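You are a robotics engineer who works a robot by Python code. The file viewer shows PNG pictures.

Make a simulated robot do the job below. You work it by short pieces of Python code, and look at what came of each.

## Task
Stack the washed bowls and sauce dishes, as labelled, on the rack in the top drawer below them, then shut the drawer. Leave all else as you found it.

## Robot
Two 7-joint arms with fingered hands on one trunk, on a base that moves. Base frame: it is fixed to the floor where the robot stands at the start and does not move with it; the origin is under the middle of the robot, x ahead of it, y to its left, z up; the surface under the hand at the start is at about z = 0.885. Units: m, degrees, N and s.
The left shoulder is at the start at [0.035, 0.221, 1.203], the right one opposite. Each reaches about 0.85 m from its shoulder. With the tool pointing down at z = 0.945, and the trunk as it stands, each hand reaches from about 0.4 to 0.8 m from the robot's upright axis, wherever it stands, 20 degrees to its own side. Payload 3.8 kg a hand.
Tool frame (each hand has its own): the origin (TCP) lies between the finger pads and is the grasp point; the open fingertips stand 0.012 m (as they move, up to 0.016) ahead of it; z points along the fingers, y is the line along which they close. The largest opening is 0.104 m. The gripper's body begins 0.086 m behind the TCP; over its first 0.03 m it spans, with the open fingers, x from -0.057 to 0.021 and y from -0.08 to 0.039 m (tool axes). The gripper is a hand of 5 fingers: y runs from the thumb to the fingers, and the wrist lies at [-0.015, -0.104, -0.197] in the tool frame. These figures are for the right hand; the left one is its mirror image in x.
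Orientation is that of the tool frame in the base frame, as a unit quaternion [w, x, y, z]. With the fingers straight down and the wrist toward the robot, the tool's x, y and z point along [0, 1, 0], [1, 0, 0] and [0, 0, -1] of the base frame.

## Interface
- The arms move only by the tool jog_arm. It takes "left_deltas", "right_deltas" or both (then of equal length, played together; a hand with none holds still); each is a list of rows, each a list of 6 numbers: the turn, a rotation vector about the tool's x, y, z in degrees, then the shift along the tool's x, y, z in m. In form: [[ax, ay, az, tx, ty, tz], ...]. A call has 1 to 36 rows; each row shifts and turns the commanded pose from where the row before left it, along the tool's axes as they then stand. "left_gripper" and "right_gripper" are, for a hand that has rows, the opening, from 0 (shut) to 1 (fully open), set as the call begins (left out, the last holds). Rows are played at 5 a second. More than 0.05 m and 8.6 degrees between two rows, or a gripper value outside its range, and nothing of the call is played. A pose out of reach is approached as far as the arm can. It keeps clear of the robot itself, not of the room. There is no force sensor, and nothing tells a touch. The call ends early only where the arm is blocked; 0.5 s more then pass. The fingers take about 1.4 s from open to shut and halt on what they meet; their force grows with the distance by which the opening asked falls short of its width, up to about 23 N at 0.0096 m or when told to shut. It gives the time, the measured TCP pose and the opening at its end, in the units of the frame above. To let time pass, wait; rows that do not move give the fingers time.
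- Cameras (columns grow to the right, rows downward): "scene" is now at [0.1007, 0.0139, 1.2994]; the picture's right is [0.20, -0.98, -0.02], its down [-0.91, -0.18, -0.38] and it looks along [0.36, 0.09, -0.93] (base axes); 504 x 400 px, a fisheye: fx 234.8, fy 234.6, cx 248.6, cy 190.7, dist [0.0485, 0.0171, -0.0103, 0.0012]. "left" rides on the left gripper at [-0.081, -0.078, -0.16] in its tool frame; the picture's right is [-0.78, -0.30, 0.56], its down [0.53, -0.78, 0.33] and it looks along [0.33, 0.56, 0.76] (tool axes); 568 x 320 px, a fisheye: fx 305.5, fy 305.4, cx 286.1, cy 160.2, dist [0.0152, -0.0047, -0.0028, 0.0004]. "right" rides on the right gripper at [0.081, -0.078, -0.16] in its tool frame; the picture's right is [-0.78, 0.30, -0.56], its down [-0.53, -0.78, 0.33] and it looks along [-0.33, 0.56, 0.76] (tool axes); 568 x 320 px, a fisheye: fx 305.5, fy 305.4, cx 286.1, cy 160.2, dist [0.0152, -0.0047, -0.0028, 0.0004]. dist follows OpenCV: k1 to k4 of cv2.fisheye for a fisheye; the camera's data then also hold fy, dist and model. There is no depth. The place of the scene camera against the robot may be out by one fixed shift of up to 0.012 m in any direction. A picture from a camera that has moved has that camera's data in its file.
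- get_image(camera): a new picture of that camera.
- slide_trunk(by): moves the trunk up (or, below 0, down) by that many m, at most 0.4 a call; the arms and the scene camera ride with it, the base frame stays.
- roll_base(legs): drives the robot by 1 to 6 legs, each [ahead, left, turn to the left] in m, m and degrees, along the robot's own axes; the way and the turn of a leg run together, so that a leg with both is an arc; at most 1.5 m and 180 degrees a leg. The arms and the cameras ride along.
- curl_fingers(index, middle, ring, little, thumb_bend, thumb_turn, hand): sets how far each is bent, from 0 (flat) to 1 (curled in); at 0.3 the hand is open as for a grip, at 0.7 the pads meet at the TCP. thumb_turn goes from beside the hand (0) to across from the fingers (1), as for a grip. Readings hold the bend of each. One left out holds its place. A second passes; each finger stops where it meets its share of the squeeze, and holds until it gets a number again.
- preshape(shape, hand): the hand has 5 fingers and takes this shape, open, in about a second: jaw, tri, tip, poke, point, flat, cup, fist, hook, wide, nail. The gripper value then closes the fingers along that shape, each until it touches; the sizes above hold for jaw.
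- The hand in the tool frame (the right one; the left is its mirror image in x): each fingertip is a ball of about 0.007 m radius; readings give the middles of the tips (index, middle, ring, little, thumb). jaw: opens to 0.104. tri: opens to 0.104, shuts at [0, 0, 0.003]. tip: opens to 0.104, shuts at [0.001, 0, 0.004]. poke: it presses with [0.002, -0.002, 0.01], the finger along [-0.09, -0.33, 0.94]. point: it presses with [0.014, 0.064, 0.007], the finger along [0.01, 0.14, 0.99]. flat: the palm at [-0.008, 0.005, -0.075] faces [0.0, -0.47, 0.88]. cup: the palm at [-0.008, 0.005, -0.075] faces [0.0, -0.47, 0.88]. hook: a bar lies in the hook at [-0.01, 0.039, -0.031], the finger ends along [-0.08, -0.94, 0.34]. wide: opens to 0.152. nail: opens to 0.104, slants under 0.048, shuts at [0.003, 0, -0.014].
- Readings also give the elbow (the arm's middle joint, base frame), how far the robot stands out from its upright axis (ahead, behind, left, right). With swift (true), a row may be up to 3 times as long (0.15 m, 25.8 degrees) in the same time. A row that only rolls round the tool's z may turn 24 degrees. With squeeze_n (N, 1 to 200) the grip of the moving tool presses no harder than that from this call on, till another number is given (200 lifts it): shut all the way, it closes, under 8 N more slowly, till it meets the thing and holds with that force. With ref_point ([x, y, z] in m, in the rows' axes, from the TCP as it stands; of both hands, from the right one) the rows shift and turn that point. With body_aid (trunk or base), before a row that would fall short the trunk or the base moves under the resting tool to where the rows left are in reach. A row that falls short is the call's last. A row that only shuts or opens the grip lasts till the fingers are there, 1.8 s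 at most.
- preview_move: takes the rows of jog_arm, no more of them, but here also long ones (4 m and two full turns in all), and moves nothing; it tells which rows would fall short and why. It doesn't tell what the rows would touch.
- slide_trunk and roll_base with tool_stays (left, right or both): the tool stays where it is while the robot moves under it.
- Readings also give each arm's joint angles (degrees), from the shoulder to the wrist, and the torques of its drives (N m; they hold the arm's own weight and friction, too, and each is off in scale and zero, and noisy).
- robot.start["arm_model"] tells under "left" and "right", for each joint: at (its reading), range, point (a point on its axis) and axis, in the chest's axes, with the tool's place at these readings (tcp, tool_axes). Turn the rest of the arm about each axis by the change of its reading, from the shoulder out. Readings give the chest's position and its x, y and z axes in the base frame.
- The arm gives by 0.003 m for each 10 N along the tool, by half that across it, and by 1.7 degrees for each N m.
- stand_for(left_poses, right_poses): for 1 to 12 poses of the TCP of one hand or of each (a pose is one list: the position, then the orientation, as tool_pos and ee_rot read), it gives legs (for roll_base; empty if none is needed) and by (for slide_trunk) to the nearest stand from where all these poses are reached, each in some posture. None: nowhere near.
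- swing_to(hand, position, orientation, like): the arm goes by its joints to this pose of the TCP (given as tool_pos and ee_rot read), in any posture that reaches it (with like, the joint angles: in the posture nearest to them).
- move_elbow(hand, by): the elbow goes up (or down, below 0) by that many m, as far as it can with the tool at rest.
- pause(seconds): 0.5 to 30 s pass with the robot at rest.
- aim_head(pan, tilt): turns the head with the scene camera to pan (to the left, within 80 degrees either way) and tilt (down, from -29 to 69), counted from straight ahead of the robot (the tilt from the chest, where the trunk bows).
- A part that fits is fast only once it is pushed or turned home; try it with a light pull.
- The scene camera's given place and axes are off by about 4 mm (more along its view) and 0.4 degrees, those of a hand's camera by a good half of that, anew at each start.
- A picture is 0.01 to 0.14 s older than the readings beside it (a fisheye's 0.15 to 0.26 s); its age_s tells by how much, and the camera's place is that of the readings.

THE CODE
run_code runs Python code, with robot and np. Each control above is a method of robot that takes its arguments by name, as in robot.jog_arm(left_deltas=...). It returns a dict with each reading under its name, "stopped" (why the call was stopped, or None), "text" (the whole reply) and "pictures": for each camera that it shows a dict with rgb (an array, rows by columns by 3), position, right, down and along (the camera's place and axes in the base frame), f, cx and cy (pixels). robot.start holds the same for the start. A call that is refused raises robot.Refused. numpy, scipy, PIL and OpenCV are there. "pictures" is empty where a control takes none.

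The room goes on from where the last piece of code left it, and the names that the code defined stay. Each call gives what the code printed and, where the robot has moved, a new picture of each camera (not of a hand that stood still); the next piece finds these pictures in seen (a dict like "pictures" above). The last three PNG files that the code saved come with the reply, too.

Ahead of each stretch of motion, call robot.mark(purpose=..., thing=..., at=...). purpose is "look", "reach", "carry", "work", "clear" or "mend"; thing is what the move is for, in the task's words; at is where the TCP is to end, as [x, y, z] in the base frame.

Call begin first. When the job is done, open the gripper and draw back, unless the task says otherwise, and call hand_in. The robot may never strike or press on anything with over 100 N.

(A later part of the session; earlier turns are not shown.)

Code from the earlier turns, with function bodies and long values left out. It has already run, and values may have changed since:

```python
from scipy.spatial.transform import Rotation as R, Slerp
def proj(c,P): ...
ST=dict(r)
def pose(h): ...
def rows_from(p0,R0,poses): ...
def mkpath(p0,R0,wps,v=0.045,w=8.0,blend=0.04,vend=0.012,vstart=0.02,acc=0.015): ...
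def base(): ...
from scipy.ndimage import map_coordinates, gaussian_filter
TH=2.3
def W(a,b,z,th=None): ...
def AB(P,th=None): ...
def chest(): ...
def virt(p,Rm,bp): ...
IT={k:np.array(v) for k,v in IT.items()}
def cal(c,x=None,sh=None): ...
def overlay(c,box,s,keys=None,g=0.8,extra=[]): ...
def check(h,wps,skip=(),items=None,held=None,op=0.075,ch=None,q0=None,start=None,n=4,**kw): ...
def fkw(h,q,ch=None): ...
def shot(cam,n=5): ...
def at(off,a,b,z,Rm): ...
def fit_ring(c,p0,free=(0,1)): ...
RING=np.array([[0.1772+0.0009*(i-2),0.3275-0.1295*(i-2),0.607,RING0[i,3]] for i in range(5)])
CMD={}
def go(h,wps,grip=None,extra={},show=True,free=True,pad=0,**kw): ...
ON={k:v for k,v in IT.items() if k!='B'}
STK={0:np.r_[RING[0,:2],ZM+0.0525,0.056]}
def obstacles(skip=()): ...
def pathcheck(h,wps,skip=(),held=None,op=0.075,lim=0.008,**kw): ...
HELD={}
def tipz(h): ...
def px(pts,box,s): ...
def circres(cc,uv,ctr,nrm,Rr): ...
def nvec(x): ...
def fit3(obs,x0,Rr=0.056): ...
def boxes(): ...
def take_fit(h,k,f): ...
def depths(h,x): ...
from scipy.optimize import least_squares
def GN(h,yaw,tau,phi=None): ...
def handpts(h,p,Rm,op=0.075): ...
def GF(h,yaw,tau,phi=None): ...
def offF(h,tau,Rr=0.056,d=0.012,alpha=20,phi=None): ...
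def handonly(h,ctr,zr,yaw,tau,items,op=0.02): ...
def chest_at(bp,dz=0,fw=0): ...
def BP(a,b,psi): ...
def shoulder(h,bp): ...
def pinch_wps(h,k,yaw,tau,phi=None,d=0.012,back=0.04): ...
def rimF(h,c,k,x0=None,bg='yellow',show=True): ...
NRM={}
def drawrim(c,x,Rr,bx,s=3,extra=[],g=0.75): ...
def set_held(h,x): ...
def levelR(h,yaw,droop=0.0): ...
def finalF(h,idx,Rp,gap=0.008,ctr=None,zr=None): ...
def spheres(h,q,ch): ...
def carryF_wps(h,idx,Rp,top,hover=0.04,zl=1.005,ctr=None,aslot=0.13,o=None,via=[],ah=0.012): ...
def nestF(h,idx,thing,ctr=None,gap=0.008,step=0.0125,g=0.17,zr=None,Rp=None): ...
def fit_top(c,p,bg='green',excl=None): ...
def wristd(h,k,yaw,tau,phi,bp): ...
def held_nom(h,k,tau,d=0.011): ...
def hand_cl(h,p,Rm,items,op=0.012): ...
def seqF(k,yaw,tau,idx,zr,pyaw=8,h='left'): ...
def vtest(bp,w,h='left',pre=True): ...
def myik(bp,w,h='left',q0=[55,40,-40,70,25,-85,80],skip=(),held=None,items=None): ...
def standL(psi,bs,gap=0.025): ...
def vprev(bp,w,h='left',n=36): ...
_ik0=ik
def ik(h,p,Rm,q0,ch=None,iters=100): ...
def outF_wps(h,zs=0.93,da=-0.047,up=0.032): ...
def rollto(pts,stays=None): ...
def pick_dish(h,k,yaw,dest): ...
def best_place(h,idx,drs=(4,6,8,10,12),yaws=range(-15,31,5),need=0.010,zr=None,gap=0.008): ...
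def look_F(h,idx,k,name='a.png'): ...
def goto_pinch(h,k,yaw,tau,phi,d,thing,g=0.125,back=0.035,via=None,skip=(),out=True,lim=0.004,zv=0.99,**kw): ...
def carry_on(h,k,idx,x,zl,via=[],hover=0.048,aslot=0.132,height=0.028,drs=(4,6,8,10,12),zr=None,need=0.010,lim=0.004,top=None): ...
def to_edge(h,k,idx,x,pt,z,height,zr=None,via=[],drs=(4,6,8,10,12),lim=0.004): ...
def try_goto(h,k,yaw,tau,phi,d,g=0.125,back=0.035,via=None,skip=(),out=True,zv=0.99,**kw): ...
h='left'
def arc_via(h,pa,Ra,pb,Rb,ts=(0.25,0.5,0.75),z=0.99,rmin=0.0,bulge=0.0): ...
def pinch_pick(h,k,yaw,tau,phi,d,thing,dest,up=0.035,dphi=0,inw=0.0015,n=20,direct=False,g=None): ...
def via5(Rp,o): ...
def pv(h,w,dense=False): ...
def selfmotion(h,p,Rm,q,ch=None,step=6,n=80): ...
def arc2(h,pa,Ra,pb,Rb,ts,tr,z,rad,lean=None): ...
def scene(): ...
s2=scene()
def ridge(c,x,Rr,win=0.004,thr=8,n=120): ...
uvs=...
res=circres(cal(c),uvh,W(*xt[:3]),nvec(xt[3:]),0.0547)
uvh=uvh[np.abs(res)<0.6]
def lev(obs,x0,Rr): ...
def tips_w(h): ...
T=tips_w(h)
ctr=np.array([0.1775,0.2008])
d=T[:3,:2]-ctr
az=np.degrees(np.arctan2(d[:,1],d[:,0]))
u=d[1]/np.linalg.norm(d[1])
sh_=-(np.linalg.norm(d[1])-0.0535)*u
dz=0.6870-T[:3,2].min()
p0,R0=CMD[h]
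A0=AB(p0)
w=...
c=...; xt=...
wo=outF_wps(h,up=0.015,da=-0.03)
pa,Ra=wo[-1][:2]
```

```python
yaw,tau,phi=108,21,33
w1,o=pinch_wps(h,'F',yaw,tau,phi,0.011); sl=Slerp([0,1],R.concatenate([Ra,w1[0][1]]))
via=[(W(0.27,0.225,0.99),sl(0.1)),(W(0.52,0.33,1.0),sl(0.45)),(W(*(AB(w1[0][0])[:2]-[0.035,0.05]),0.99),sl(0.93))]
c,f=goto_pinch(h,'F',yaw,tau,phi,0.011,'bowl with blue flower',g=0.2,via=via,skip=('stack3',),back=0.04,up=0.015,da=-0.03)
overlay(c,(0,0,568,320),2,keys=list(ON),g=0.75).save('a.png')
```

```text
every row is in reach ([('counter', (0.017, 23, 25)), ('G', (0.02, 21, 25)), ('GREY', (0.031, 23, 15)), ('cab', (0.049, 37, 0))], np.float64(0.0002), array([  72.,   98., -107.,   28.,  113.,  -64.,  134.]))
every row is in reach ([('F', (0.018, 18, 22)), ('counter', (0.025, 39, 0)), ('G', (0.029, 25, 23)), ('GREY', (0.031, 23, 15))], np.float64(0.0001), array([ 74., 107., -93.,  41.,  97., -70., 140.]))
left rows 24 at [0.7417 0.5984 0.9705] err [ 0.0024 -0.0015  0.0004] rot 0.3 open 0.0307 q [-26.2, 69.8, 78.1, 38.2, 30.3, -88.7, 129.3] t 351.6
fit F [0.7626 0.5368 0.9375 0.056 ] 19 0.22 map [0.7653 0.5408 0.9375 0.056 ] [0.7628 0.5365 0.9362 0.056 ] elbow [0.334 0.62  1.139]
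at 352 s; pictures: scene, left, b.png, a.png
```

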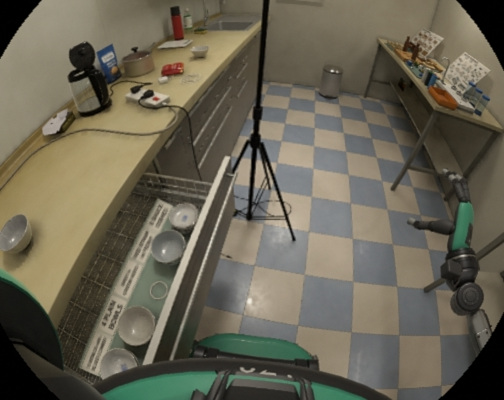

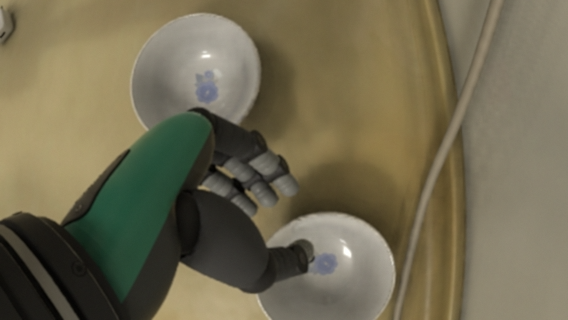

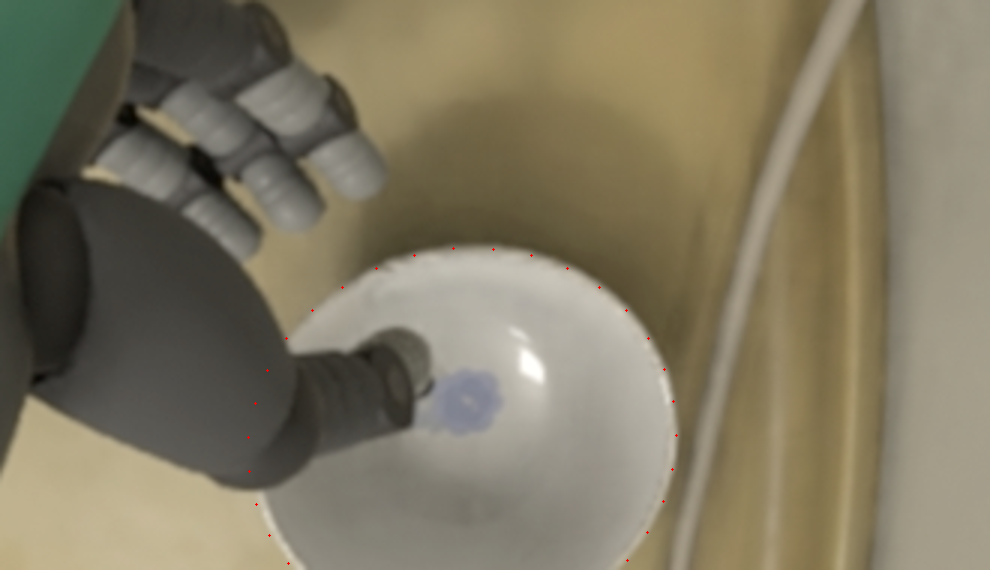

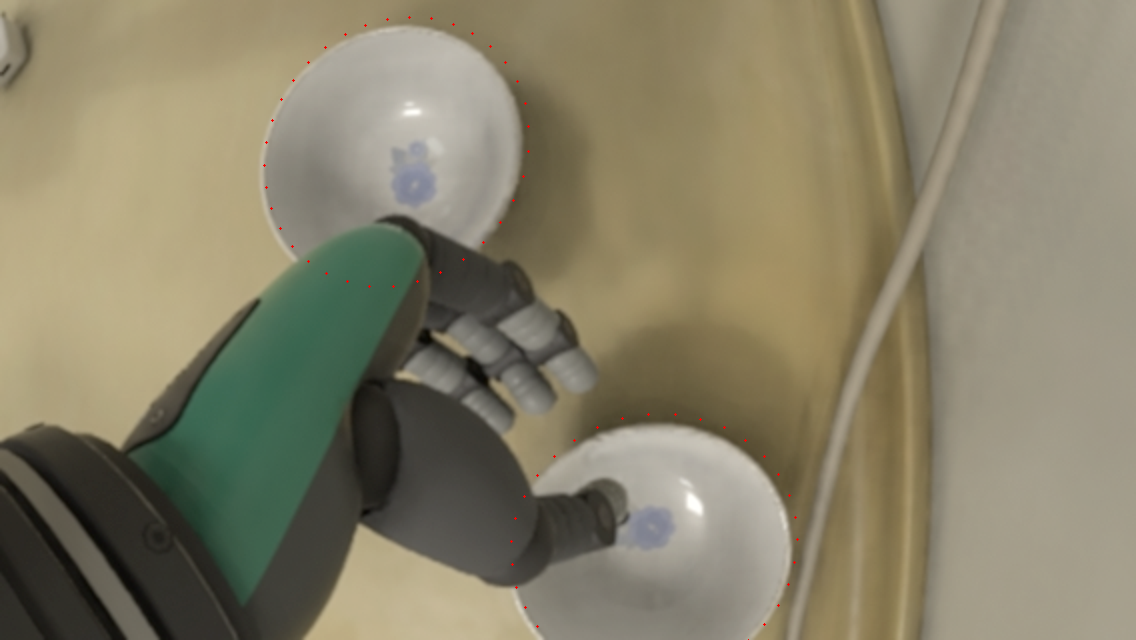

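```python
take_fit(h,'F',f); IT['F'][2]=0.937
w1,o=pinch_wps(h,'F',yaw,tau,phi,0.011)
t=pv(h,w1[1:]+[(w1[-1][0]+[0,0,0.04],w1[-1][1])],True); print(t)
if t.startswith('every'): c,x=pinch_pick(h,'F',yaw,tau,phi,0.011,'bowl with blue flower',W(0.225,0.6,0.69),g=0.19,up=0.04)
```

```text
every row is in reach
left rows 3 at [0.7467 0.5872 0.9295] err [-0.0001  0.0002 -0.0001] rot 0.3 open 0.0302 q [-19.4, 70.4, 67.0, 32.0, 32.9, -82.1, 130.4] t 353.2
tips z [0.9167 0.9107 0.9086 0.9127 0.9391]
closed 0.0001 [[-0.006, 0.0057, 0.0036], [0.011, 0.0072, 0.004], [0.0282, 0.0028, -0.0008], [0.043, 0.0045, -0.0111], [0.0001, -0.0091, 0.0031]] [0.7, 0.7, 0.71, 0.71, 0.7, 1.0] [0.9252 0.9189 0.9199 0.9225 0.9318]
rim [0.7634 0.5371 0.9382 0.007  0.021 ] n 26 res 0.07 off [ 0.0071 -0.0495  0.0205] droop -1.0 side -0.7
left rows 4 at [0.7465 0.5881 0.9695] err [-0.0002  0.0011 -0.0001] rot 0.3 open 0.0006 q [-22.7, 71.9, 74.1, 34.9, 30.5, -87.4, 129.5] t 356.2
rim [ 7.628e-01  5.398e-01  9.762e-01 -1.000e-04  1.590e-02] n 49 res 0.05 off [ 0.0071 -0.0465  0.0209] droop -0.9 side -0.3
0.0006 [[-0.0055, 0.0062, 0.0024], [0.011, 0.0072, 0.004], [0.0283, 0.0023, -0.0001], [0.0418, 0.0039, -0.0119], [0.0003, -0.0062, 0.0021]] [0.7, 0.7, 0.71, 0.71, 0.7, 1.0]
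off [ 0.0071 -0.0465  0.0209] depth [0.0095 0.0163 0.0158 0.0115 0.0044] radial [0.0564 0.054  0.0549 0.0684 0.0447]
at 356 s; pictures: scene, left, a.png
```

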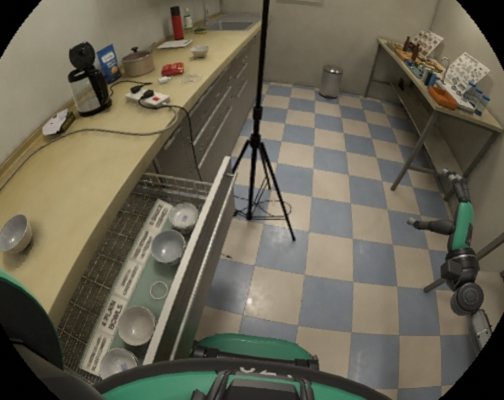

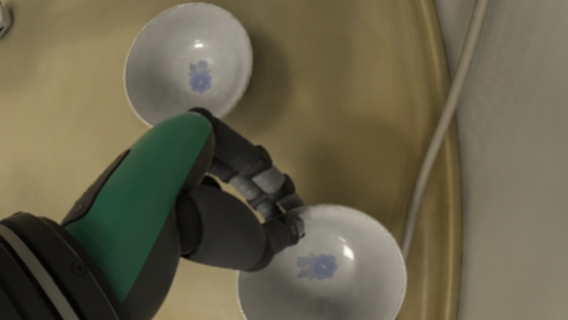

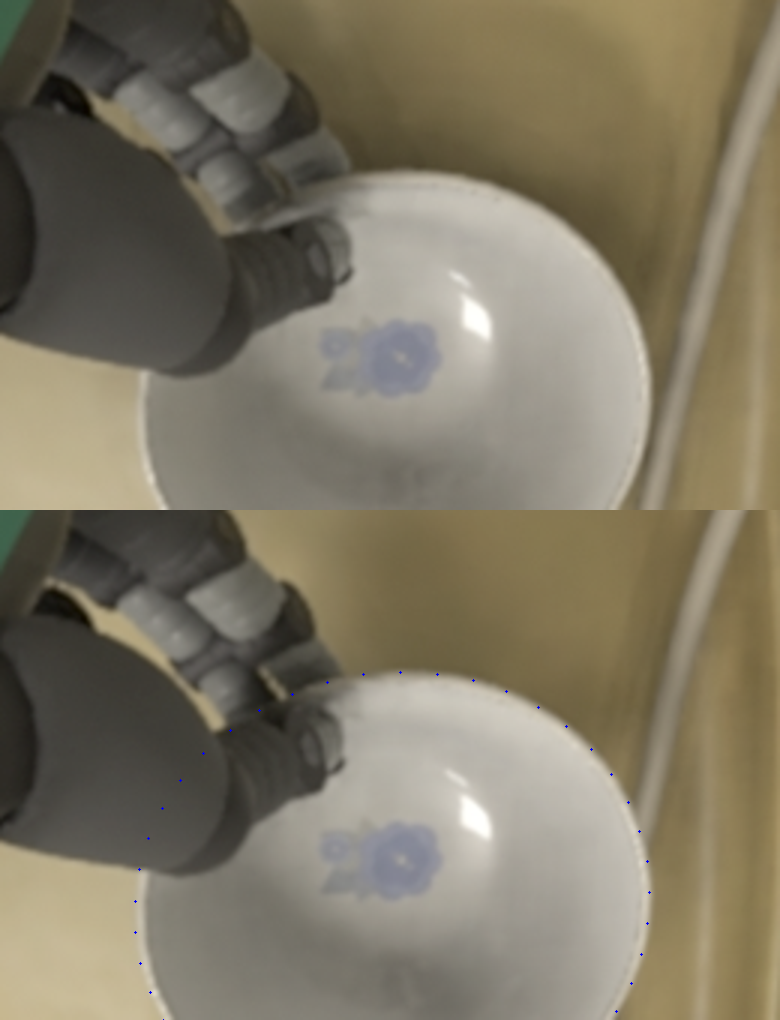

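```python
set_held(h,x); o=HELD[h][1]
for py in (0,10,20):
    for dr in (2,5,8):
        Rp=levelR(h,py,dr); p,zr=finalF(h,0,Rp,0.009); print(py,dr,hand_cl(h,p,Rp,{'s1':STK[1]},0.022)[:3])
Rp=levelR(h,10,3)
for psi,bs in ((-48,0.83),(-48,0.88),(-55,0.88),(-60,0.9),(-50,0.95)):
    bp=standL(psi,bs); w=carryF_wps(h,0,Rp,STK[0][2],hover=0.06,zl=0.965,aslot=0.139,ctr=STK[0][:2],via=[(at(o,0.36,0.6,0.98,Rp),Rp)])+[(finalF(h,0,Rp,0.009)[0],Rp)]
    print(psi,bs,AB(np.r_[bp[:2],0]).round(3)[:2],AB(shoulder(h,bp)).round(3),vprev(bp,w))
```

```text
0 2 [(0.004, 'counter', 4), (0.013, 'railL', 28), (0.015, 'cab', 29)]
0 5 [(0.014, 'counter', 4), (0.014, 'railL', 28), (0.018, 'cab', 29)]
0 8 [(0.015, 'railL', 28), (0.022, 'cab', 29), (0.023, 'counter', 3)]
10 2 [(-0.001, 'railL', 28), (0.005, 'counter', 0), (0.022, 'cab', 29)]
10 5 [(0.001, 'railL', 28), (0.016, 'counter', 0), (0.025, 'cab', 29)]
10 8 [(0.003, 'railL', 28), (0.026, 'counter', 0), (0.029, 'cab', 29)]
20 2 [(-0.007, 'railL', 28), (0.006, 'counter', 0), (0.032, 'cab', 29)]
20 5 [(-0.005, 'railL', 28), (0.016, 'counter', 0), (0.035, 'cab', 29)]
20 8 [(-0.002, 'railL', 28), (0.025, 'counter', 0), (0.038, 'cab', 29)]
-48 0.83 [-0.217  0.708] [-0.032  0.832  1.203] every row is in reach [lead 5 of 11]
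-48 0.88 [-0.217  0.758] [-0.032  0.882  1.203] every row is in reach [lead 5 of 11]
-55 0.88 [-0.214  0.782] [-0.015  0.883  1.203] every row is in reach [lead 5 of 11]
-60 0.9 [-0.21  0.82] [-0.002  0.903  1.203] every row is in reach [lead 5 of 11]
-50 0.95 [-0.217  0.835] [-0.027  0.953  1.203] every row is in reach [lead 5 of 11]
at 356 s; pictures: scene
```

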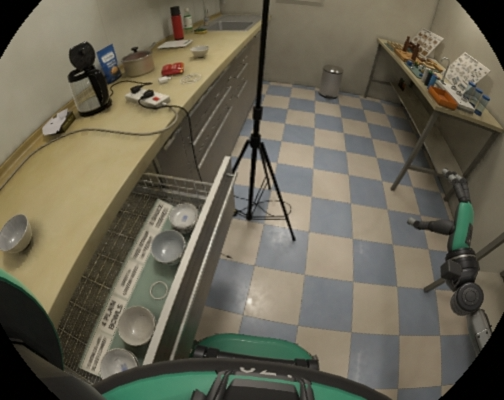

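```python
SA=standL(-48,0.83)
def legpath(pts,n=8,b0=None):
    b=np.array(base() if b0 is None else b0,float); out=[]
    for (x_,y_,hd) in pts:
        t=hd-b[2]; a=np.radians(b[2]+t/2); d=np.array([x_,y_])-b[:2]; k=1 if abs(t)<1e-3 else np.radians(t/2)/np.sin(np.radians(t/2))
        v=np.array([k*(d[0]*np.cos(a)+d[1]*np.sin(a)),k*(-d[0]*np.sin(a)+d[1]*np.cos(a))]); p=b[:2].copy()
        for i in range(n):
            aa=np.radians(b[2]+t*(i+0.5)/n); p=p+np.array([v[0]*np.cos(aa)-v[1]*np.sin(aa),v[0]*np.sin(aa)+v[1]*np.cos(aa)])/n; out.append((p[0],p[1],b[2]+t*(i+1)/n))
        b=np.array([x_,y_,hd])
    return out
def hipcl(bp,af=0.003):
    A=AB(np.r_[bp[:2],0]); ps=np.radians(bp[2]-TH); best=9
    for u,v in [(0.142,v) for v in np.linspace(-0.135,0.135,12)]+[(u,s*0.135) for u in np.linspace(-0.1,0.142,12) for s in (1,-1)]:
        p=A[:2]+[u*np.cos(ps)-v*np.sin(ps),u*np.sin(ps)+v*np.cos(ps)]
        for lo,hi in (((af,-0.04),(af+0.03,0.695)),((af+0.029,-0.068),(0.33,0.724))):
            best=min(best,np.linalg.norm(np.maximum(0,np.maximum(np.array(lo)-p,p-np.array(hi)))))
    return round(best,3)
for pts in ([SA],[BP(-0.205,0.63,-74),SA]):
    print([hipcl(b_) for b_ in legpath(pts)])
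Rp=levelR(h,0,5); pa,Ra=CMD[h]; sl=Slerp([0,1],R.concatenate([Ra,Rp]))
pts=[BP(-0.205,0.63,-74),SA]
for am,tm in ((0.47,0.7),(0.47,1.0),(0.52,0.8),(0.42,1.0)):
    Rm=sl(tm); w1=[(at(o,am,0.555,0.985,Rm),Rm)]
    mid=[virt(w1[0][0],Rm,b_) for b_ in legpath(pts,4)]
    w2=carryF_wps(h,0,Rp,STK[0][2],hover=0.06,zl=0.965,aslot=0.139,ctr=STK[0][:2],via=[(at(o,0.33,0.575,0.975,Rp),Rp)])+[(finalF(h,0,Rp,0.009)[0],Rp)]
    print(am,tm,pv(h,w1+mid+[virt(x_[0],x_[1],SA) for x_ in w2],True), check(h,w1,items=obstacles(),held=(o,0.056,0.0525),op=0.008,start=CMD[h]))
```

```text
[np.float64(0.017), np.float64(0.011), np.float64(0.007), np.float64(0.006), np.float64(0.007), np.float64(0.01), np.float64(0.017), np.float64(0.025)]
[np.float64(0.027), np.float64(0.028), np.float64(0.029), np.float64(0.031), np.float64(0.032), np.float64(0.034), np.float64(0.037), np.float64(0.039), np.float64(0.033), np.float64(0.029), np.float64(0.025), np.float64(0.023), np.float64(0.022), np.float64(0.022), np.float64(0.023), np.float64(0.025)]
0.47 0.7 every row is in reach ([('G', (0.036, 20, 2)), ('counter', (0.039, 54, 0)), ('GREY', (0.055, 51, 9)), ('cab', (0.084, 54, 0))], np.float64(0.0002), array([ -16.,   28.,   98.,  107.,   34., -115.,   55.]))
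0.47 1.0 every row is in reach ([('G', (0.037, 25, 3)), ('counter', (0.039, 54, 0)), ('GREY', (0.053, 51, 12)), ('cab', (0.084, 54, 0))], np.float64(0.0002), array([ -17.,   36.,   95.,   95.,   41., -115.,   28.]))
0.52 0.8 every row is in reach ([('G', (0.035, 25, 4)), ('counter', (0.039, 54, 0)), ('GREY', (0.063, 51, 12)), ('cab', (0.084, 54, 0))], np.float64(0.0002), array([  -7.,   39.,   97.,   90.,   25., -113.,   37.]))
0.42 1.0 every row is in reach ([('G', (0.038, 25, 2)), ('counter', (0.039, 54, 0)), ('GREY', (0.047, 63, 10)), ('cab', (0.084, 54, 0))], np.float64(0.0002), array([ -24.,   28.,   95.,  108.,   51., -115.,   35.]))
at 356 s; pictures: scene
```

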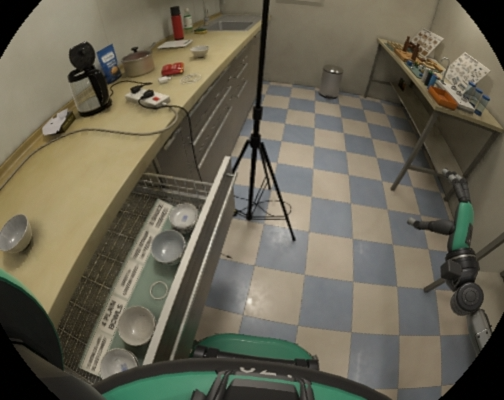

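```python
Rm=sl(0.85); w1=[(at(o,0.50,0.555,0.978,Rm),Rm)]
if pathcheck(h,w1,held=(o,0.056,0.0525),op=0.008) and go(h,w1,vend=0.025):
    r=rollto(pts,stays='left'); print(AB(pose(h)[0]),AB(w1[0][0]),ST[h+'_joint angles'])
    c=shot(h,4); x=rimF(h,c,'F'); print(ST[h+'_opening'],ST[h+'_fingertips'])
    if x is not None: depths(h,x)
    overlay(c,(0,0,568,320),2,keys=list(ON),g=0.75).save('a.png')
```

```text
every row is in reach ([('G', (0.034, 25, 3)), ('counter', (0.039, 54, 0)), ('GREY', (0.054, 51, 13)), ('cab', (0.084, 54, 0))], np.float64(0.0002), array([  -5.,   37.,   97.,   93.,   25., -115.,   32.]))
left rows 13 at [0.5491 0.5714 0.9759] err [-0.      0.0013  0.0001] rot 0.6 open 0.0012 q [-40.9, 34.1, 93.0, 93.2, 58.8, -97.5, 51.8] t 359.3
legs [[-0.056, -0.025, 10.9], [-0.075, 0.027, 26.0]] base [-0.2188  0.7057] -48.2 stands out [0.635, 0.376, 0.569, 0.476] t 366.1
[0.54878693 0.57173679 0.9758    ] [0.54910766 0.57016237 0.97583602] [-58.0, 128.2, 32.9, 57.6, 125.0, -50.9, 67.5]
rim [ 0.4989  0.5549  0.9763 -0.1237 -0.0278] n 51 res 0.03 off [ 0.0068 -0.0468  0.0231] droop 7.3 side 0.4
0.0011 [[-0.0044, 0.0066, 0.0026], [0.0106, 0.0054, 0.0022], [0.0283, 0.0023, -0.0001], [0.0418, 0.0039, -0.0119], [-0.0005, -0.007, 0.0017]]
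off [ 0.0068 -0.0468  0.0231] depth [0.0116 0.0151 0.0168 0.0127 0.0043] radial [0.0571 0.0543 0.056  0.0697 0.0456]
at 366 s; pictures: scene, right, left, a.png
```

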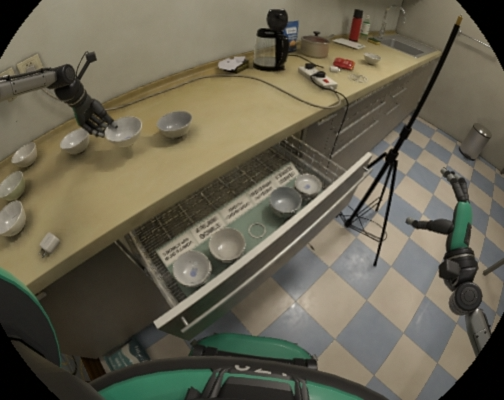

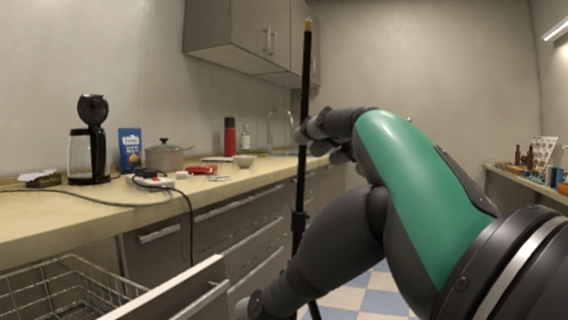

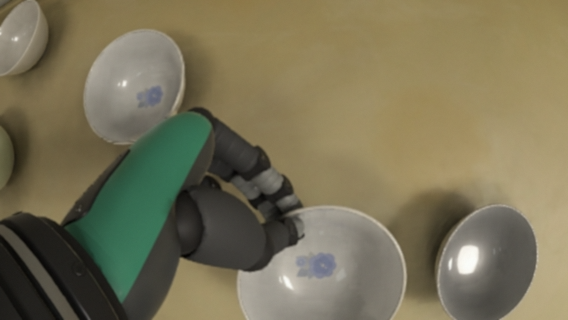

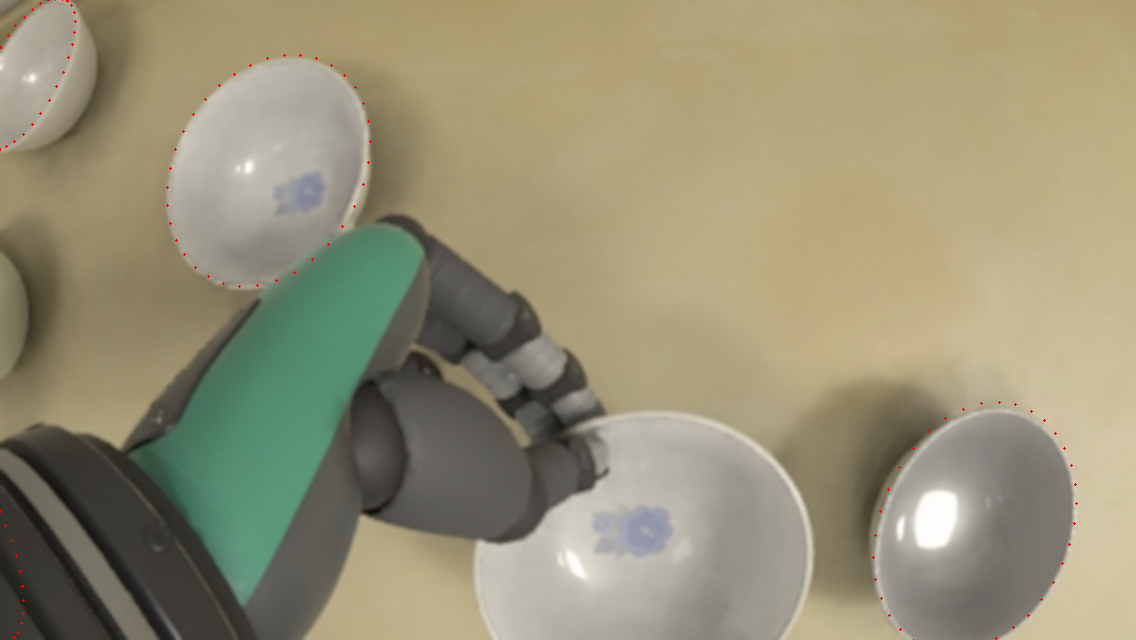

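```python
set_held(h,x); o=HELD[h][1]
s2=scene(); print(fit_ring(s2,RING[2]),RING[2])
Rp=levelR(h,0,5)
w=carryF_wps(h,0,Rp,STK[0][2],hover=0.06,zl=0.965,aslot=0.139,ctr=STK[0][:2],via=[(at(o,0.33,0.575,0.975,Rp),Rp)],ah=0.006)
print(robot.preview_move(left_deltas=rows_from(*CMD[h],[x_[:2] for x_ in w]+[(finalF(h,0,Rp,0.009)[0],Rp)]))['text'][:500])
print(pv(h,w+[(finalF(h,0,Rp,0.009)[0],Rp)],True))
print(check(h,w,items=obstacles(),held=(o,0.056,0.0525),op=0.008,start=CMD[h]), AB(np.array(ST['left_elbow'])))
S=selfmotion(h,*CMD[h],ST[h+'_joint angles'])
for qq,el in S[::max(1,len(S)//9)]+S[-1:]: print('   ',qq.round(),el.round(3))
```

```text
(array([0.1794, 0.3247, 0.607 , 0.0285]), 33, 0.2) [0.177  0.329  0.607  0.0285]
left hand would fall short: row 5, 6 (row 5: joint 1, 7 at its end (1 is at the shoulder); short by 0.021 m and 0.0 degrees; another posture of the arm reaches the last pose; with body_aid the robot looks for a place from which the rows are in reach)
left fingertips at the last pose, as now bent (base frame): [[0.209, 0.594, 0.685], [0.206, 0.607, 0.68], [0.2, 0.624, 0.679], [0.204, 0.643, 0.683], [0.197, 0.597, 0.691]]
left hand would fall short: row 15, 16, 17 (row 15: joint 1, 7 at its end (1 is at the shoulder); short by 0.019 m and 0.0 degrees; another posture of
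([('counter', (-0.003, 39, 14)), ('stack0', (0.005, 54, 14)), ('cab', (0.02, 37, 14)), ('railL', (0.027, 30, 14))], np.float64(0.0095), array([-66., 136.,  11., 112.,  27., -20., 172.])) [0.25507363 0.83893929 1.2687    ]
    [-66. 124.  50.  57. 112. -56.  71.] [0.259 0.85  1.246]
    [-63. 125.  46.  57. 115. -55.  70.] [0.258 0.847 1.251]
    [-62. 126.  41.  57. 118. -54.  69.] [0.258 0.844 1.257]
    [-60. 127.  37.  57. 122. -52.  68.] [0.257 0.84  1.263]
    [-58. 128.  33.  57. 125. -51.  67.] [0.255 0.836 1.268]
    [-57. 130.  29.  57. 129. -50.  66.] [0.254 0.832 1.274]
    [-56. 131.  25.  57. 133. -49.  65.] [0.253 0.827 1.279]
    [-55. 133.  22.  57. 137. -48.  63.] [0.252 0.822 1.284]
    [-54. 135.  18.  57. 141. -47.  62.] [0.25  0.817 1.288]
    [-53. 136.  15.  57. 145. -46.  60.] [0.248 0.811 1.293]
    [-53. 138.  11.  57. 149. -45.  58.] [0.247 0.805 1.297]
    [-52. 140.   8.  57. 154. -44.  56.] [0.245 0.8   1.3  ]
    [-52. 141.   5.  57. 158. -44.  54.] [0.243 0.793 1.303]
    [-52. 143.   2.  57. 163. -43.  52.] [0.241 0.787 1.306]
    [-52. 143.   2.  57. 163. -43.  52.] [0.241 0.787 1.306]
at 366 s; pictures: scene
```

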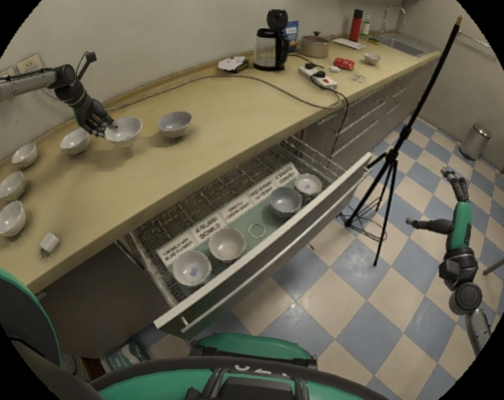

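```python
q0=np.array(ST[h+'_joint angles'])
for (a_,b_,z_) in ((0.33,0.575,0.975),(0.30,0.64,0.975),(0.30,0.70,0.975),(0.25,0.68,0.975),(0.34,0.74,0.975)):
    p=at(o,a_,b_,z_,Rp); q=q0.copy()
    for pp,RR in mkpath(*CMD[h],[(p,Rp)]): q,e,_=_ik0(h,pp,RR,q,chest(),100)
    S=selfmotion(h,p,Rp,q); zs=[e_[2] for _,e_ in S]; i=int(np.argmin(zs))
    w_=[(p,Rp)]+w[1:]+[(finalF(h,0,Rp,0.009)[0],Rp)]
    print((a_,b_),q.round(),'lowest',S[i][0].round(),S[i][1].round(3),pv(h,w_,True)[:80])
p=at(o,0.19,0.588,0.975,Rp)
q1,e,_=_ik0(h,p,Rp,np.array([10,60,-10,120,50,-100,130.]),chest(),200); print(q1.round(),e)
for t in np.linspace(0,1,9):
    pp,RR=fkw(h,q0+(q1-q0)*t); print(AB(pp).round(3),'tilt %.0f'%np.degrees(np.arccos(RR.apply(NRM[h])[2])))
```

```text
(0.33, 0.575) [-30. 113.  19. 100. 105. -50.  79.] lowest [-63. 101.  62. 100.  91. -63.  81.] [0.234 0.954 1.221] left hand would fall short: row 15, 16, 17 (row 15: joint 1, 7 at its end (1 is 
(0.3, 0.64) [-11.  76.  20. 112.  78. -80.  77.] lowest [  16.   35.   22.  112.   44. -113.   59.] [0.148 0.894 0.979] every row is in reach
(0.3, 0.7) [-20.  62.  38. 115.  73. -90.  67.] lowest [   7.   36.   33.  115.   48. -114.   53.] [0.13  0.927 0.978] every row is in reach
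(0.25, 0.68) [ 24. 120. -39. 126. 104. -42.  78.] lowest [ 169.  130. -147.  126.   64. -101.   71.] [0.127 1.003 1.028] every row is in reach
(0.34, 0.74) [-20.  62.  41. 106.  74. -91.  57.] lowest [   9.   38.   38.  106.   47. -114.   44.] [0.142 0.929 0.988] every row is in reach
[  3.  69.   5. 131.  68. -88.  97.] 1.0718999377148963e-05
[0.548 0.573 0.976] tilt 7
[0.525 0.623 0.97 ] tilt 6
[0.493 0.66  0.959] tilt 8
[0.454 0.681 0.947] tilt 10
[0.412 0.686 0.936] tilt 11
[0.369 0.676 0.931] tilt 11
[0.326 0.654 0.933] tilt 9
[0.284 0.624 0.947] tilt 5
[0.243 0.59  0.972] tilt 5
at 366 s; pictures: scene
```

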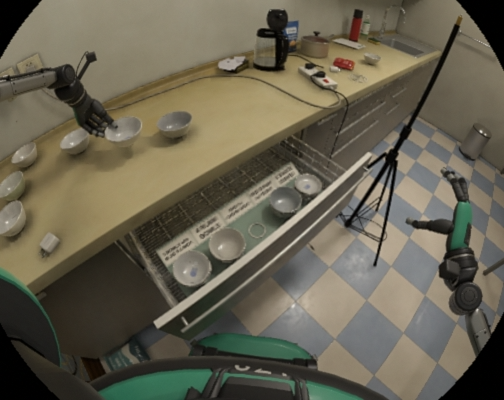

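```python
Rp=levelR(h,-3,6); print(hand_cl(h,finalF(h,0,Rp,0.009)[0],Rp,{'s1':STK[1]},0.022)[:3])
w=carryF_wps(h,0,Rp,STK[0][2],hover=0.062,zl=0.962,aslot=0.136,ctr=STK[0][:2],via=[(at(o,0.315,0.685,0.975,Rp),Rp)],ah=0.008)
t=pv(h,w+[(finalF(h,0,Rp,0.009)[0],Rp)],True); print(t)
ok=pathcheck(h,w,held=(o,0.056,0.0525),op=0.008,lim=0.004)
if ok and t.startswith('every') and go(h,w[:2],vend=0.025):
    print(pv(h,w[2:]+[(finalF(h,0,Rp,0.009)[0],Rp)],True))
```

```text
[(0.002, 'counter', 4), (0.014, 'cab', 29), (0.017, 'railL', 28)]
every row is in reach
every row is in reach ([('counter', (-0.005, 39, 16)), ('stack0', (0.007, 54, 16)), ('cab', (0.022, 37, 16)), ('panel', (0.026, 48, 12))], np.float64(0.0002), array([ 18.,  68., -52., 112.,  42., -50., 105.]))
at 366 s; pictures: scene
```

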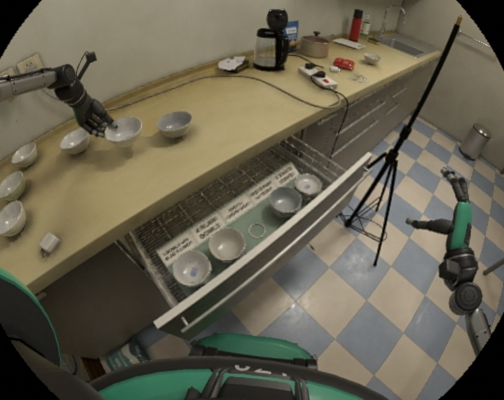

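```python
for py in (-5,0,5,10):
    for dr in (6,8,10,12):
        Rp=levelR(h,py,dr); p,zr=finalF(h,0,Rp,0.009,ctr=STK[0][:2]-[0.003,0])
        print(py,dr,round(zr,4),hand_cl(h,p,Rp,{'s1':STK[1]},0.022)[:3],[hand_cl(h,p+[0,0,dz],Rp,{},0.008)[0] for dz in (0.015,0.03)])
```

```text
-5 6 0.6912 [(0.002, 'counter', 4), (0.016, 'cab', 29), (0.02, 'railL', 28)] [(0.004, 'counter', 3), (0.001, 'counter', 31)]
-5 8 0.6894 [(0.009, 'counter', 4), (0.018, 'cab', 29), (0.02, 'railL', 28)] [(0.008, 'counter', 3), (0.001, 'counter', 31)]
-5 10 0.6877 [(0.016, 'counter', 4), (0.02, 'cab', 29), (0.021, 'railL', 28)] [(0.012, 'counter', 3), (0.002, 'counter', 31)]
-5 12 0.6859 [(0.021, 'railL', 28), (0.022, 'cab', 29), (0.022, 'counter', 3)] [(0.015, 'counter', 31), (0.003, 'counter', 31)]
0 6 0.6912 [(0.009, 'counter', 4), (0.012, 'railL', 28), (0.018, 'cab', 29)] [(0.009, 'counter', 3), (0.002, 'counter', 31)]
0 8 0.6894 [(0.013, 'railL', 28), (0.016, 'counter', 4), (0.02, 'cab', 29)] [(0.013, 'counter', 3), (0.003, 'counter', 31)]
0 10 0.6877 [(0.013, 'railL', 28), (0.023, 'cab', 29), (0.023, 'counter', 3)] [(0.016, 'counter', 31), (0.004, 'counter', 31)]
0 12 0.6859 [(0.014, 'railL', 28), (0.025, 'cab', 29), (0.026, 'counter', 3)] [(0.017, 'counter', 31), (0.006, 'counter', 31)]
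5 6 0.6912 [(0.005, 'railL', 28), (0.012, 'counter', 0), (0.021, 'cab', 29)] [(0.015, 'counter', 3), (0.004, 'counter', 31)]
5 8 0.6894 [(0.006, 'railL', 28), (0.019, 'counter', 0), (0.024, 'cab', 29)] [(0.017, 'railL', 28), (0.005, 'counter', 31)]
5 10 0.6877 [(0.007, 'railL', 28), (0.026, 'cab', 29), (0.026, 'counter', 0)] [(0.018, 'counter', 31), (0.007, 'counter', 31)]
5 12 0.6859 [(0.008, 'railL', 28), (0.028, 'cab', 29), (0.032, 'counter', 3)] [(0.019, 'counter', 31), (0.009, 'counter', 31)]
10 6 0.6912 [(-0.001, 'railL', 28), (0.011, 'counter', 0), (0.025, 'cab', 29)] [(0.011, 'railL', 28), (0.007, 'counter', 31)]
10 8 0.6894 [(0.0, 'railL', 28), (0.018, 'counter', 0), (0.028, 'cab', 29)] [(0.012, 'railL', 22), (0.009, 'counter', 31)]
10 10 0.6877 [(0.002, 'railL', 28), (0.025, 'counter', 0), (0.03, 'cab', 29)] [(0.012, 'railL', 22), (0.01, 'counter', 31)]
10 12 0.6859 [(0.003, 'railL', 28), (0.032, 'cab', 29), (0.032, 'counter', 0)] [(0.012, 'railL', 22), (0.012, 'railL', 22)]
at 366 s; pictures: none, as the robot has not moved
```

```python
Rp=levelR(h,2,8)
w=carryF_wps(h,0,Rp,STK[0][2],hover=0.061,zl=0.962,aslot=0.132,ctr=STK[0][:2],via=[(at(o,0.315,0.685,0.975,Rp),Rp)],ah=0.022)
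t=pv(h,w+[(finalF(h,0,Rp,0.009)[0],Rp)],True); print(t)
ok=pathcheck(h,w,held=(o,0.056,0.0525),op=0.008,lim=0.004)
if ok and t.startswith('every') and go(h,w):
    c,x2=look_F(h,0,'F','b.png'); print(ST[h+'_opening'],ST[h+'_fingertips'])
    if x2 is not None: depths(h,x2)
```

```text
every row is in reach
every row is in reach ([('stack0', (0.007, 54, 16)), ('counter', (0.013, 39, 16)), ('frontrail', (0.021, 48, 15)), ('panel', (0.022, 48, 13))], np.float64(0.0002), array([ 18.,  69., -54., 117.,  33., -52., 118.]))
left rows 17 at [0.2051 0.592  0.7297] err [-0.0014  0.0001 -0.002 ] rot 0.3 open 0.0005 q [-5.0, 57.5, -26.4, 116.7, 30.7, -59.3, 103.9] t 369.9
rim [ 0.1543  0.5872  0.729  -0.1508 -0.01  ] n 19 res 0.04 off [ 0.0056 -0.0451  0.0233] droop 8.7 side -0.3
model [ 1.526e-01  5.883e-01  7.295e-01 -1.397e-01 -7.000e-04]
0.0005 [[-0.0072, 0.0062, 0.004], [0.0106, 0.0054, 0.0022], [0.0283, 0.0023, -0.0001], [0.0418, 0.0039, -0.0119], [-0.0005, -0.007, 0.0017]]
off [ 0.0056 -0.0451  0.0233] depth [0.0115 0.015  0.0169 0.013  0.0041] radial [0.0551 0.0529 0.055  0.0692 0.044 ]
at 370 s; pictures: scene, left, b.png
```

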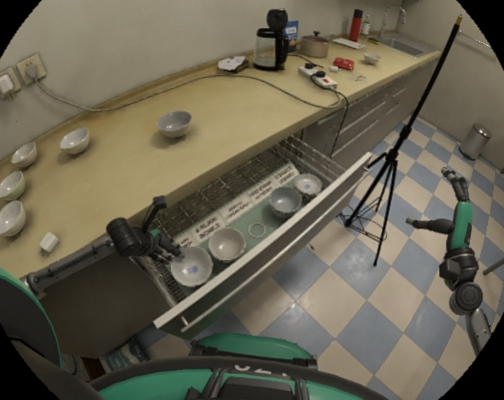

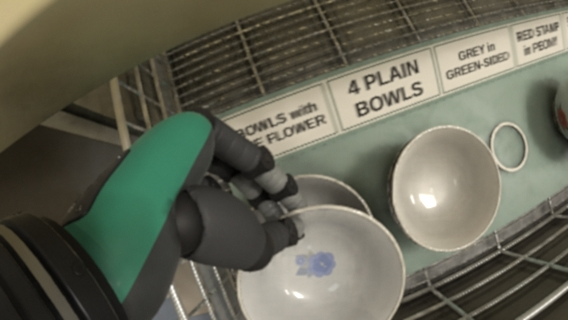

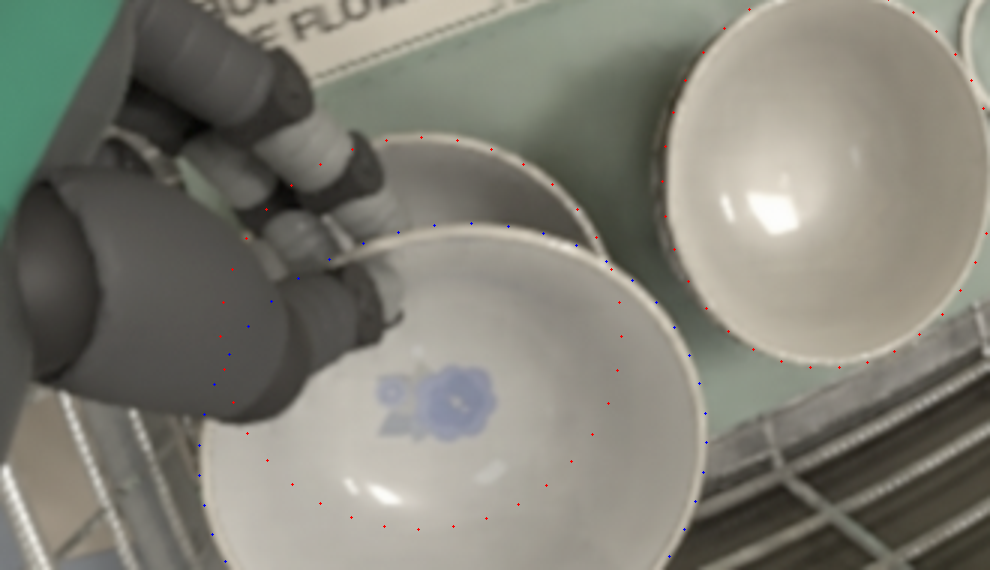

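```python
set_held(h,x2)
def stackfit(c,idx):
    xt=fit_top(c,STK[idx]); return xt
xs=fit_top(c,STK[1]); 
uv=ridge(c,np.r_[STK[0][:3],0,0],0.056,win=0.005); uv=uv[(uv[:,1]<200)&(uv[:,0]>300)]
s_=least_squares(lambda x:circres(cal(c),uv,W(x[0],x[1],STK[0][2]),np.array([0,0,1.]),0.0547),STK[0][:2],x_scale=0.002,loss='cauchy',f_scale=0.5); print(len(uv),s_.x)
Rp=levelR(h,2,7)
ok=nestF(h,0,'bowl with blue flower',ctr=np.array([0.1735,0.5875]),gap=0.009,step=0.013,g=0.2,Rp=Rp)
c=shot(h,5); xt=fit_top(c,STK[0]); print(STK[0])
if xt is not None: depths(h,xt); drawrim(c,xt,0.056,(170,130,500,320),extra=[]).save('a.png')
```

```text
top [ 0.1743  0.4553  0.6707 -0.0282 -0.0139] 104 res 0.11 tilt 1.8
13 [0.17753402 0.58788656]
rim z 0.6906, above seat 0.0071
every row is in reach ([('railL', (0.007, 36, 4)), ('counter', (0.008, 4, 4)), ('cab', (0.02, 37, 3)), ('label', (0.049, 25, 4))], np.float64(0.0), array([  7.,  61., -41., 106.,  35., -49., 106.]))
left rows 5 at [0.2254 0.5916 0.6896] err [ 0.0003 -0.0011 -0.0002] rot 0.3 open 0.0004 q [-1.7, 54.2, -29.5, 106.4, 33.2, -53.3, 99.0] t 371.4
dtorque [ 0.4 -0.3 -0.2 -0.4  0.1 -0.  -0. ] tips z [0.6858 0.6817 0.6792 0.6835 0.6917]
left opening 0.0306 tips [[-0.0065, 0.0218, 0.0039], [0.0108, 0.0226, 0.0041], [0.0271, 0.0229, 0.0007], [0.0429, 0.0237, -0.0116], [0.0002, -0.0221, 0.0025]] t 373.0
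top [ 0.1754  0.5868  0.6845  0.0214 -0.0231] 59 res 0.09 tilt 1.8
[0.1735 0.5875 0.6835 0.056 ]
off [ 0.0079 -0.0416  0.0273] depth [ 0.0052  0.0119  0.015   0.011  -0.0139] radial [0.0689 0.0673 0.0708 0.083  0.0294]
at 373 s; pictures: scene, left, a.png
```

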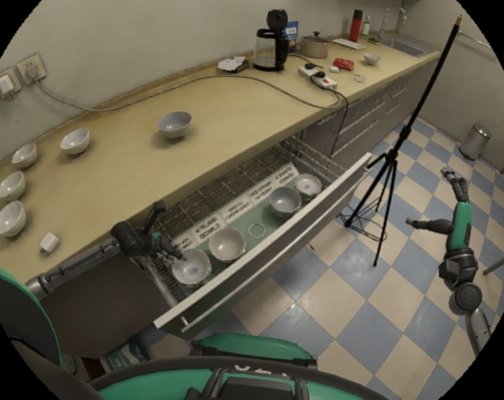

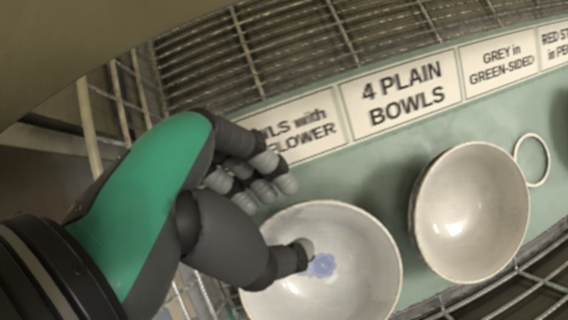

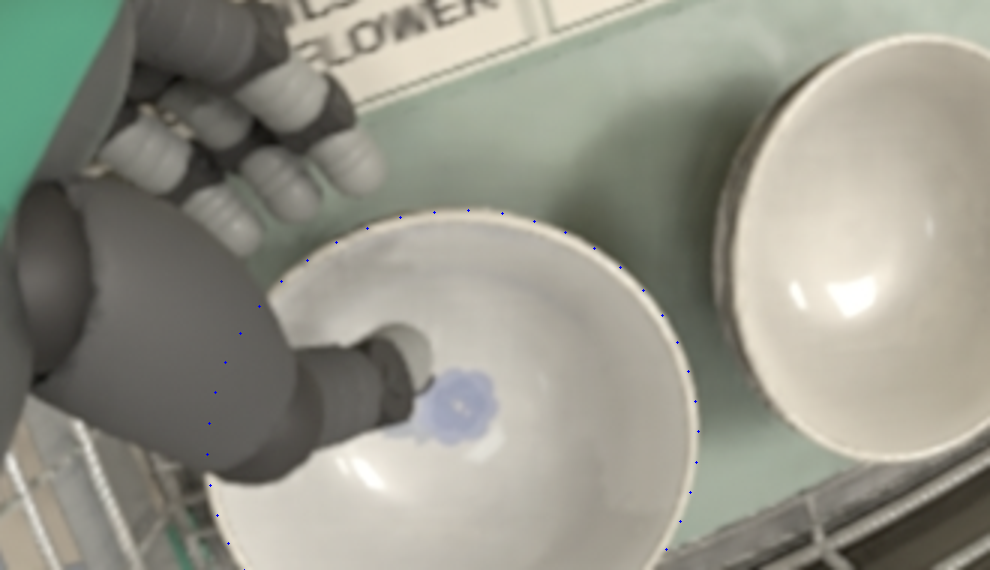

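```python
STK[0]=np.array([0.1757,0.587,0.6845,0.056]); STK[1]=np.array([0.1743,0.456,0.671,0.056])
print(boxes())
p,Rm=pose(h); hp=handpts(h,p,Rm,0.008); print(len(hp)); 
for i in (26,27,28,23): print(i,Rm.inv().apply(hp[i][0]-p).round(3),hp[i][1],AB(hp[i][0]).round(3))
for tau in (4,12,20):
    for phl in (35,41):
        o_=offF(h,tau,0.056,0.011,20,phl); row=[]
        for zr in (0.704,0.718):
            best=[]
            for py in (-5,0,5,10,15):
                Rp=GF(h,py,tau,phl-7); p=at(o_,0.173,0.587,zr,Rp); best.append((hand_cl(h,p,Rp,{'s1':STK[1]},0.022)[0],py))
            row.append(max(best))
        print(tau,phl,row)
```

```text
{'counter': ([0.277, -2, 0.838], [0.92, 1.3, 0.885]), 'cab': ([0.32, -2, 0], [0.92, 1.3, 0.84]), 'panel': ([0.032, -0.068, 0.56], [0.052, 0.724, 0.832]), 'handle': ([0.0029999999999999957, -0.04, 0.79], [0.011999999999999997, 0.695, 0.807]), 'frontrail': ([0.052, -0.04, 0.58], [0.07100000000000001, 0.7, 0.725]), 'railR': ([0.0, -0.045, 0.58], [0.5, -0.028, 0.725]), 'railL': ([0.0, 0.685, 0.58], [0.5, 0.7, 0.725]), 'label': ([0.291, 0, 0.58], [0.32599999999999996, 0.66, 0.64]), 'pole': ([-0.03, -0.385, 0], [0.05, -0.345, 1.38]), 'kettle': ([0.58, -0.3, 0.885], [0.82, -0.11, 1.2]), 'strip': ([0.34, -0.35, 0.885], [0.56, -0.225, 0.945]), 'bottles': ([0.56, 1.13, 0.885], [0.9, 1.3, 1.2])}
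29
26 [ 0.    -0.012 -0.11 ] 0.024 [0.262 0.634 0.784]
27 [ 0.035 -0.055 -0.115] 0.023 [0.219 0.667 0.798]
28 [-0.    -0.057 -0.11 ] 0.023 [0.223 0.633 0.806]
23 [ 0.037  0.016 -0.085] 0.021 [0.268 0.66  0.738]
4 35 [((0.008, 'counter', 3), 10), ((-0.0, 'counter', 31), 15)]
4 41 [((-0.009, 'counter', 3), 5), ((-0.003, 'counter', 3), 15)]
12 35 [((0.013, 'counter', 3), 10), ((0.004, 'counter', 31), 15)]
12 41 [((-0.004, 'counter', 3), 5), ((0.003, 'counter', 31), 15)]
20 35 [((0.015, 'railL', 28), 10), ((0.008, 'railL', 22), 15)]
20 41 [((-0.0, 'counter', 0), 5), ((0.008, 'counter', 31), 15)]
at 373 s; pictures: none, as the robot has not moved
```

```python
for idx,zr,items in ((0,0.704,{'s1':STK[1]}),(0,0.718,{'s1':STK[1]}),(1,0.691,{'s0':[0.1757,0.587,0.711,0.056],'s2':[0.177,0.329,0.671,0.056]}),(1,0.705,{'s0':[0.1757,0.587,0.711,0.056],'s2':[0.177,0.329,0.671,0.056]})):
    items={k_:np.array(v) for k_,v in items.items()}; print('idx',idx,zr)
    for tau in (4,12,20):
        phl=38; o_=offF(h,tau,0.056,0.011,20,phl); row=[]
        for py in (-105,-90,-75,-60,-45,-30,-15,0,15):
            Rp=GF(h,py,tau,phl-3); p=at(o_,0.175,RING[idx][1],zr,Rp); cl=hand_cl(h,p,Rp,items,0.022)[0]; row.append('%d:%.3f%s'%(py,cl[0],cl[1][:2]))
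        print('  ',tau,' '.join(row))
```

```text
idx 0 0.704
   4 -105:0.004s1 -90:0.004s1 -75:0.004s1 -60:0.004co -45:-0.006co -30:-0.014co -15:-0.017co 0:-0.014co 15:-0.020co
   12 -105:0.002s1 -90:0.003s1 -75:-0.006co -60:-0.014co -45:-0.022co -30:-0.024co -15:-0.020co 0:-0.011co 15:-0.013co
   20 -105:0.000co -90:-0.017co -75:-0.026co -60:-0.031co -45:-0.034co -30:-0.031co -15:-0.023co 0:-0.011co 15:-0.007co
idx 0 0.718
   4 -105:0.017s1 -90:0.017s1 -75:0.017s1 -60:0.007co -45:-0.006co -30:-0.014co -15:-0.018co 0:-0.015co 15:-0.007co
   12 -105:0.015s1 -90:0.016s1 -75:0.003co -60:-0.009co -45:-0.019co -30:-0.023co -15:-0.020co 0:-0.013co 15:-0.000co
   20 -105:0.008co -90:-0.006co -75:-0.019co -60:-0.027co -45:-0.030co -30:-0.029co -15:-0.021co 0:-0.009co 15:0.006co
idx 1 0.691
   4 -105:-0.008s2 -90:-0.008s2 -75:-0.008s2 -60:-0.004co -45:-0.014co -30:-0.020co -15:-0.021co 0:-0.018co 15:-0.020co
   12 -105:-0.008s2 -90:-0.008s2 -75:-0.014co -60:-0.024co -45:-0.029co -30:-0.030co -15:-0.027co 0:-0.018co 15:-0.019co
   20 -105:-0.008s2 -90:-0.024co -75:-0.038co -60:-0.040co -45:-0.040co -30:-0.040co -15:-0.033co 0:-0.016co 15:-0.015co
idx 1 0.705
   4 -105:0.004s2 -90:0.004s2 -75:0.004s2 -60:0.004co -45:-0.006co -30:-0.014co -15:-0.017co 0:-0.014co 15:-0.019co
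   12 -105:0.002s2 -90:0.003s2 -75:-0.005co -60:-0.013co -45:-0.022co -30:-0.024co -15:-0.020co 0:-0.011co 15:-0.012co
   20 -105:-0.000s2 -90:-0.017co -75:-0.025co -60:-0.031co -45:-0.034co -30:-0.031co -15:-0.023co 0:-0.010co 15:-0.006co
at 373 s; pictures: none, as the robot has not moved
```

```python
IT['G'][:2]=[0.672,0.706]
wo=outF_wps(h,up=0.022); wo[0]=(wo[0][0]+W(-0.004,0,0),)+wo[0][1:]; pa,Ra=wo[-1][:2]
for yaw,tau in ((70,21),(85,21),(95,21),(105,18),(85,25)):
    w1,o=pinch_wps(h,'G',yaw,tau,33,0.011); sl=Slerp([0,1],R.concatenate([Ra,w1[0][1]]))
    via=[(W(0.27,0.615,0.985),sl(0.1)),(W(*(AB(w1[0][0])[:2]-[0.07,0.03]),0.99),sl(0.9))]
    print(yaw,tau,pv(h,wo+via+w1+[(w1[-1][0]+[0,0,0.04],w1[-1][1])],True), check(h,wo+via+w1,items=obstacles(('G','stack0')),op=0.022,start=CMD[h]))
```

```text
70 21 left hand would fall short: row 20, 21, 22 (row 20: joint 1 at its end (1 is at the shoulder); short by 0.026 m and 2.0 degrees; the last pose is in r ([('counter', (0.017, 39, 1)), ('railL', (0.018, 36, 0)), ('cab', (0.027, 37, 0)), ('label', (0.062, 24, 0))], np.float64(0.0242), array([ 84.,  45.,  -6.,   3.,  13., -66.,  85.]))
85 21 left hand would fall short: row 23 (row 23: the arm is stretched; short by 0.014 m and 0.0 degrees; the last pose is in reach with the trunk moved by  ([('counter', (0.017, 39, 1)), ('railL', (0.018, 36, 0)), ('cab', (0.027, 37, 0)), ('label', (0.062, 24, 0))], np.float64(0.0071), array([ 75.,  47., -21.,  17.,  28., -74., 107.]))
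95 21 every row is in reach ([('counter', (0.017, 39, 1)), ('railL', (0.018, 36, 0)), ('cab', (0.027, 37, 0)), ('label', (0.062, 24, 0))], np.float64(0.0002), array([ 74.,  48., -32.,  20.,  36., -76., 122.]))
105 18 every row is in reach ([('counter', (0.017, 39, 1)), ('railL', (0.018, 36, 0)), ('cab', (0.026, 37, 0)), ('label', (0.062, 24, 0))], np.float64(0.0002), array([ 78.,  46., -34.,  16.,  34., -79., 129.]))
85 25 every row is in reach ([('counter', (0.016, 23, 23)), ('railL', (0.018, 36, 0)), ('cab', (0.026, 37, 0)), ('label', (0.062, 24, 0))], np.float64(0.0002), array([ 70.,  51., -31.,  25.,  38., -73., 115.]))
at 373 s; pictures: scene
```

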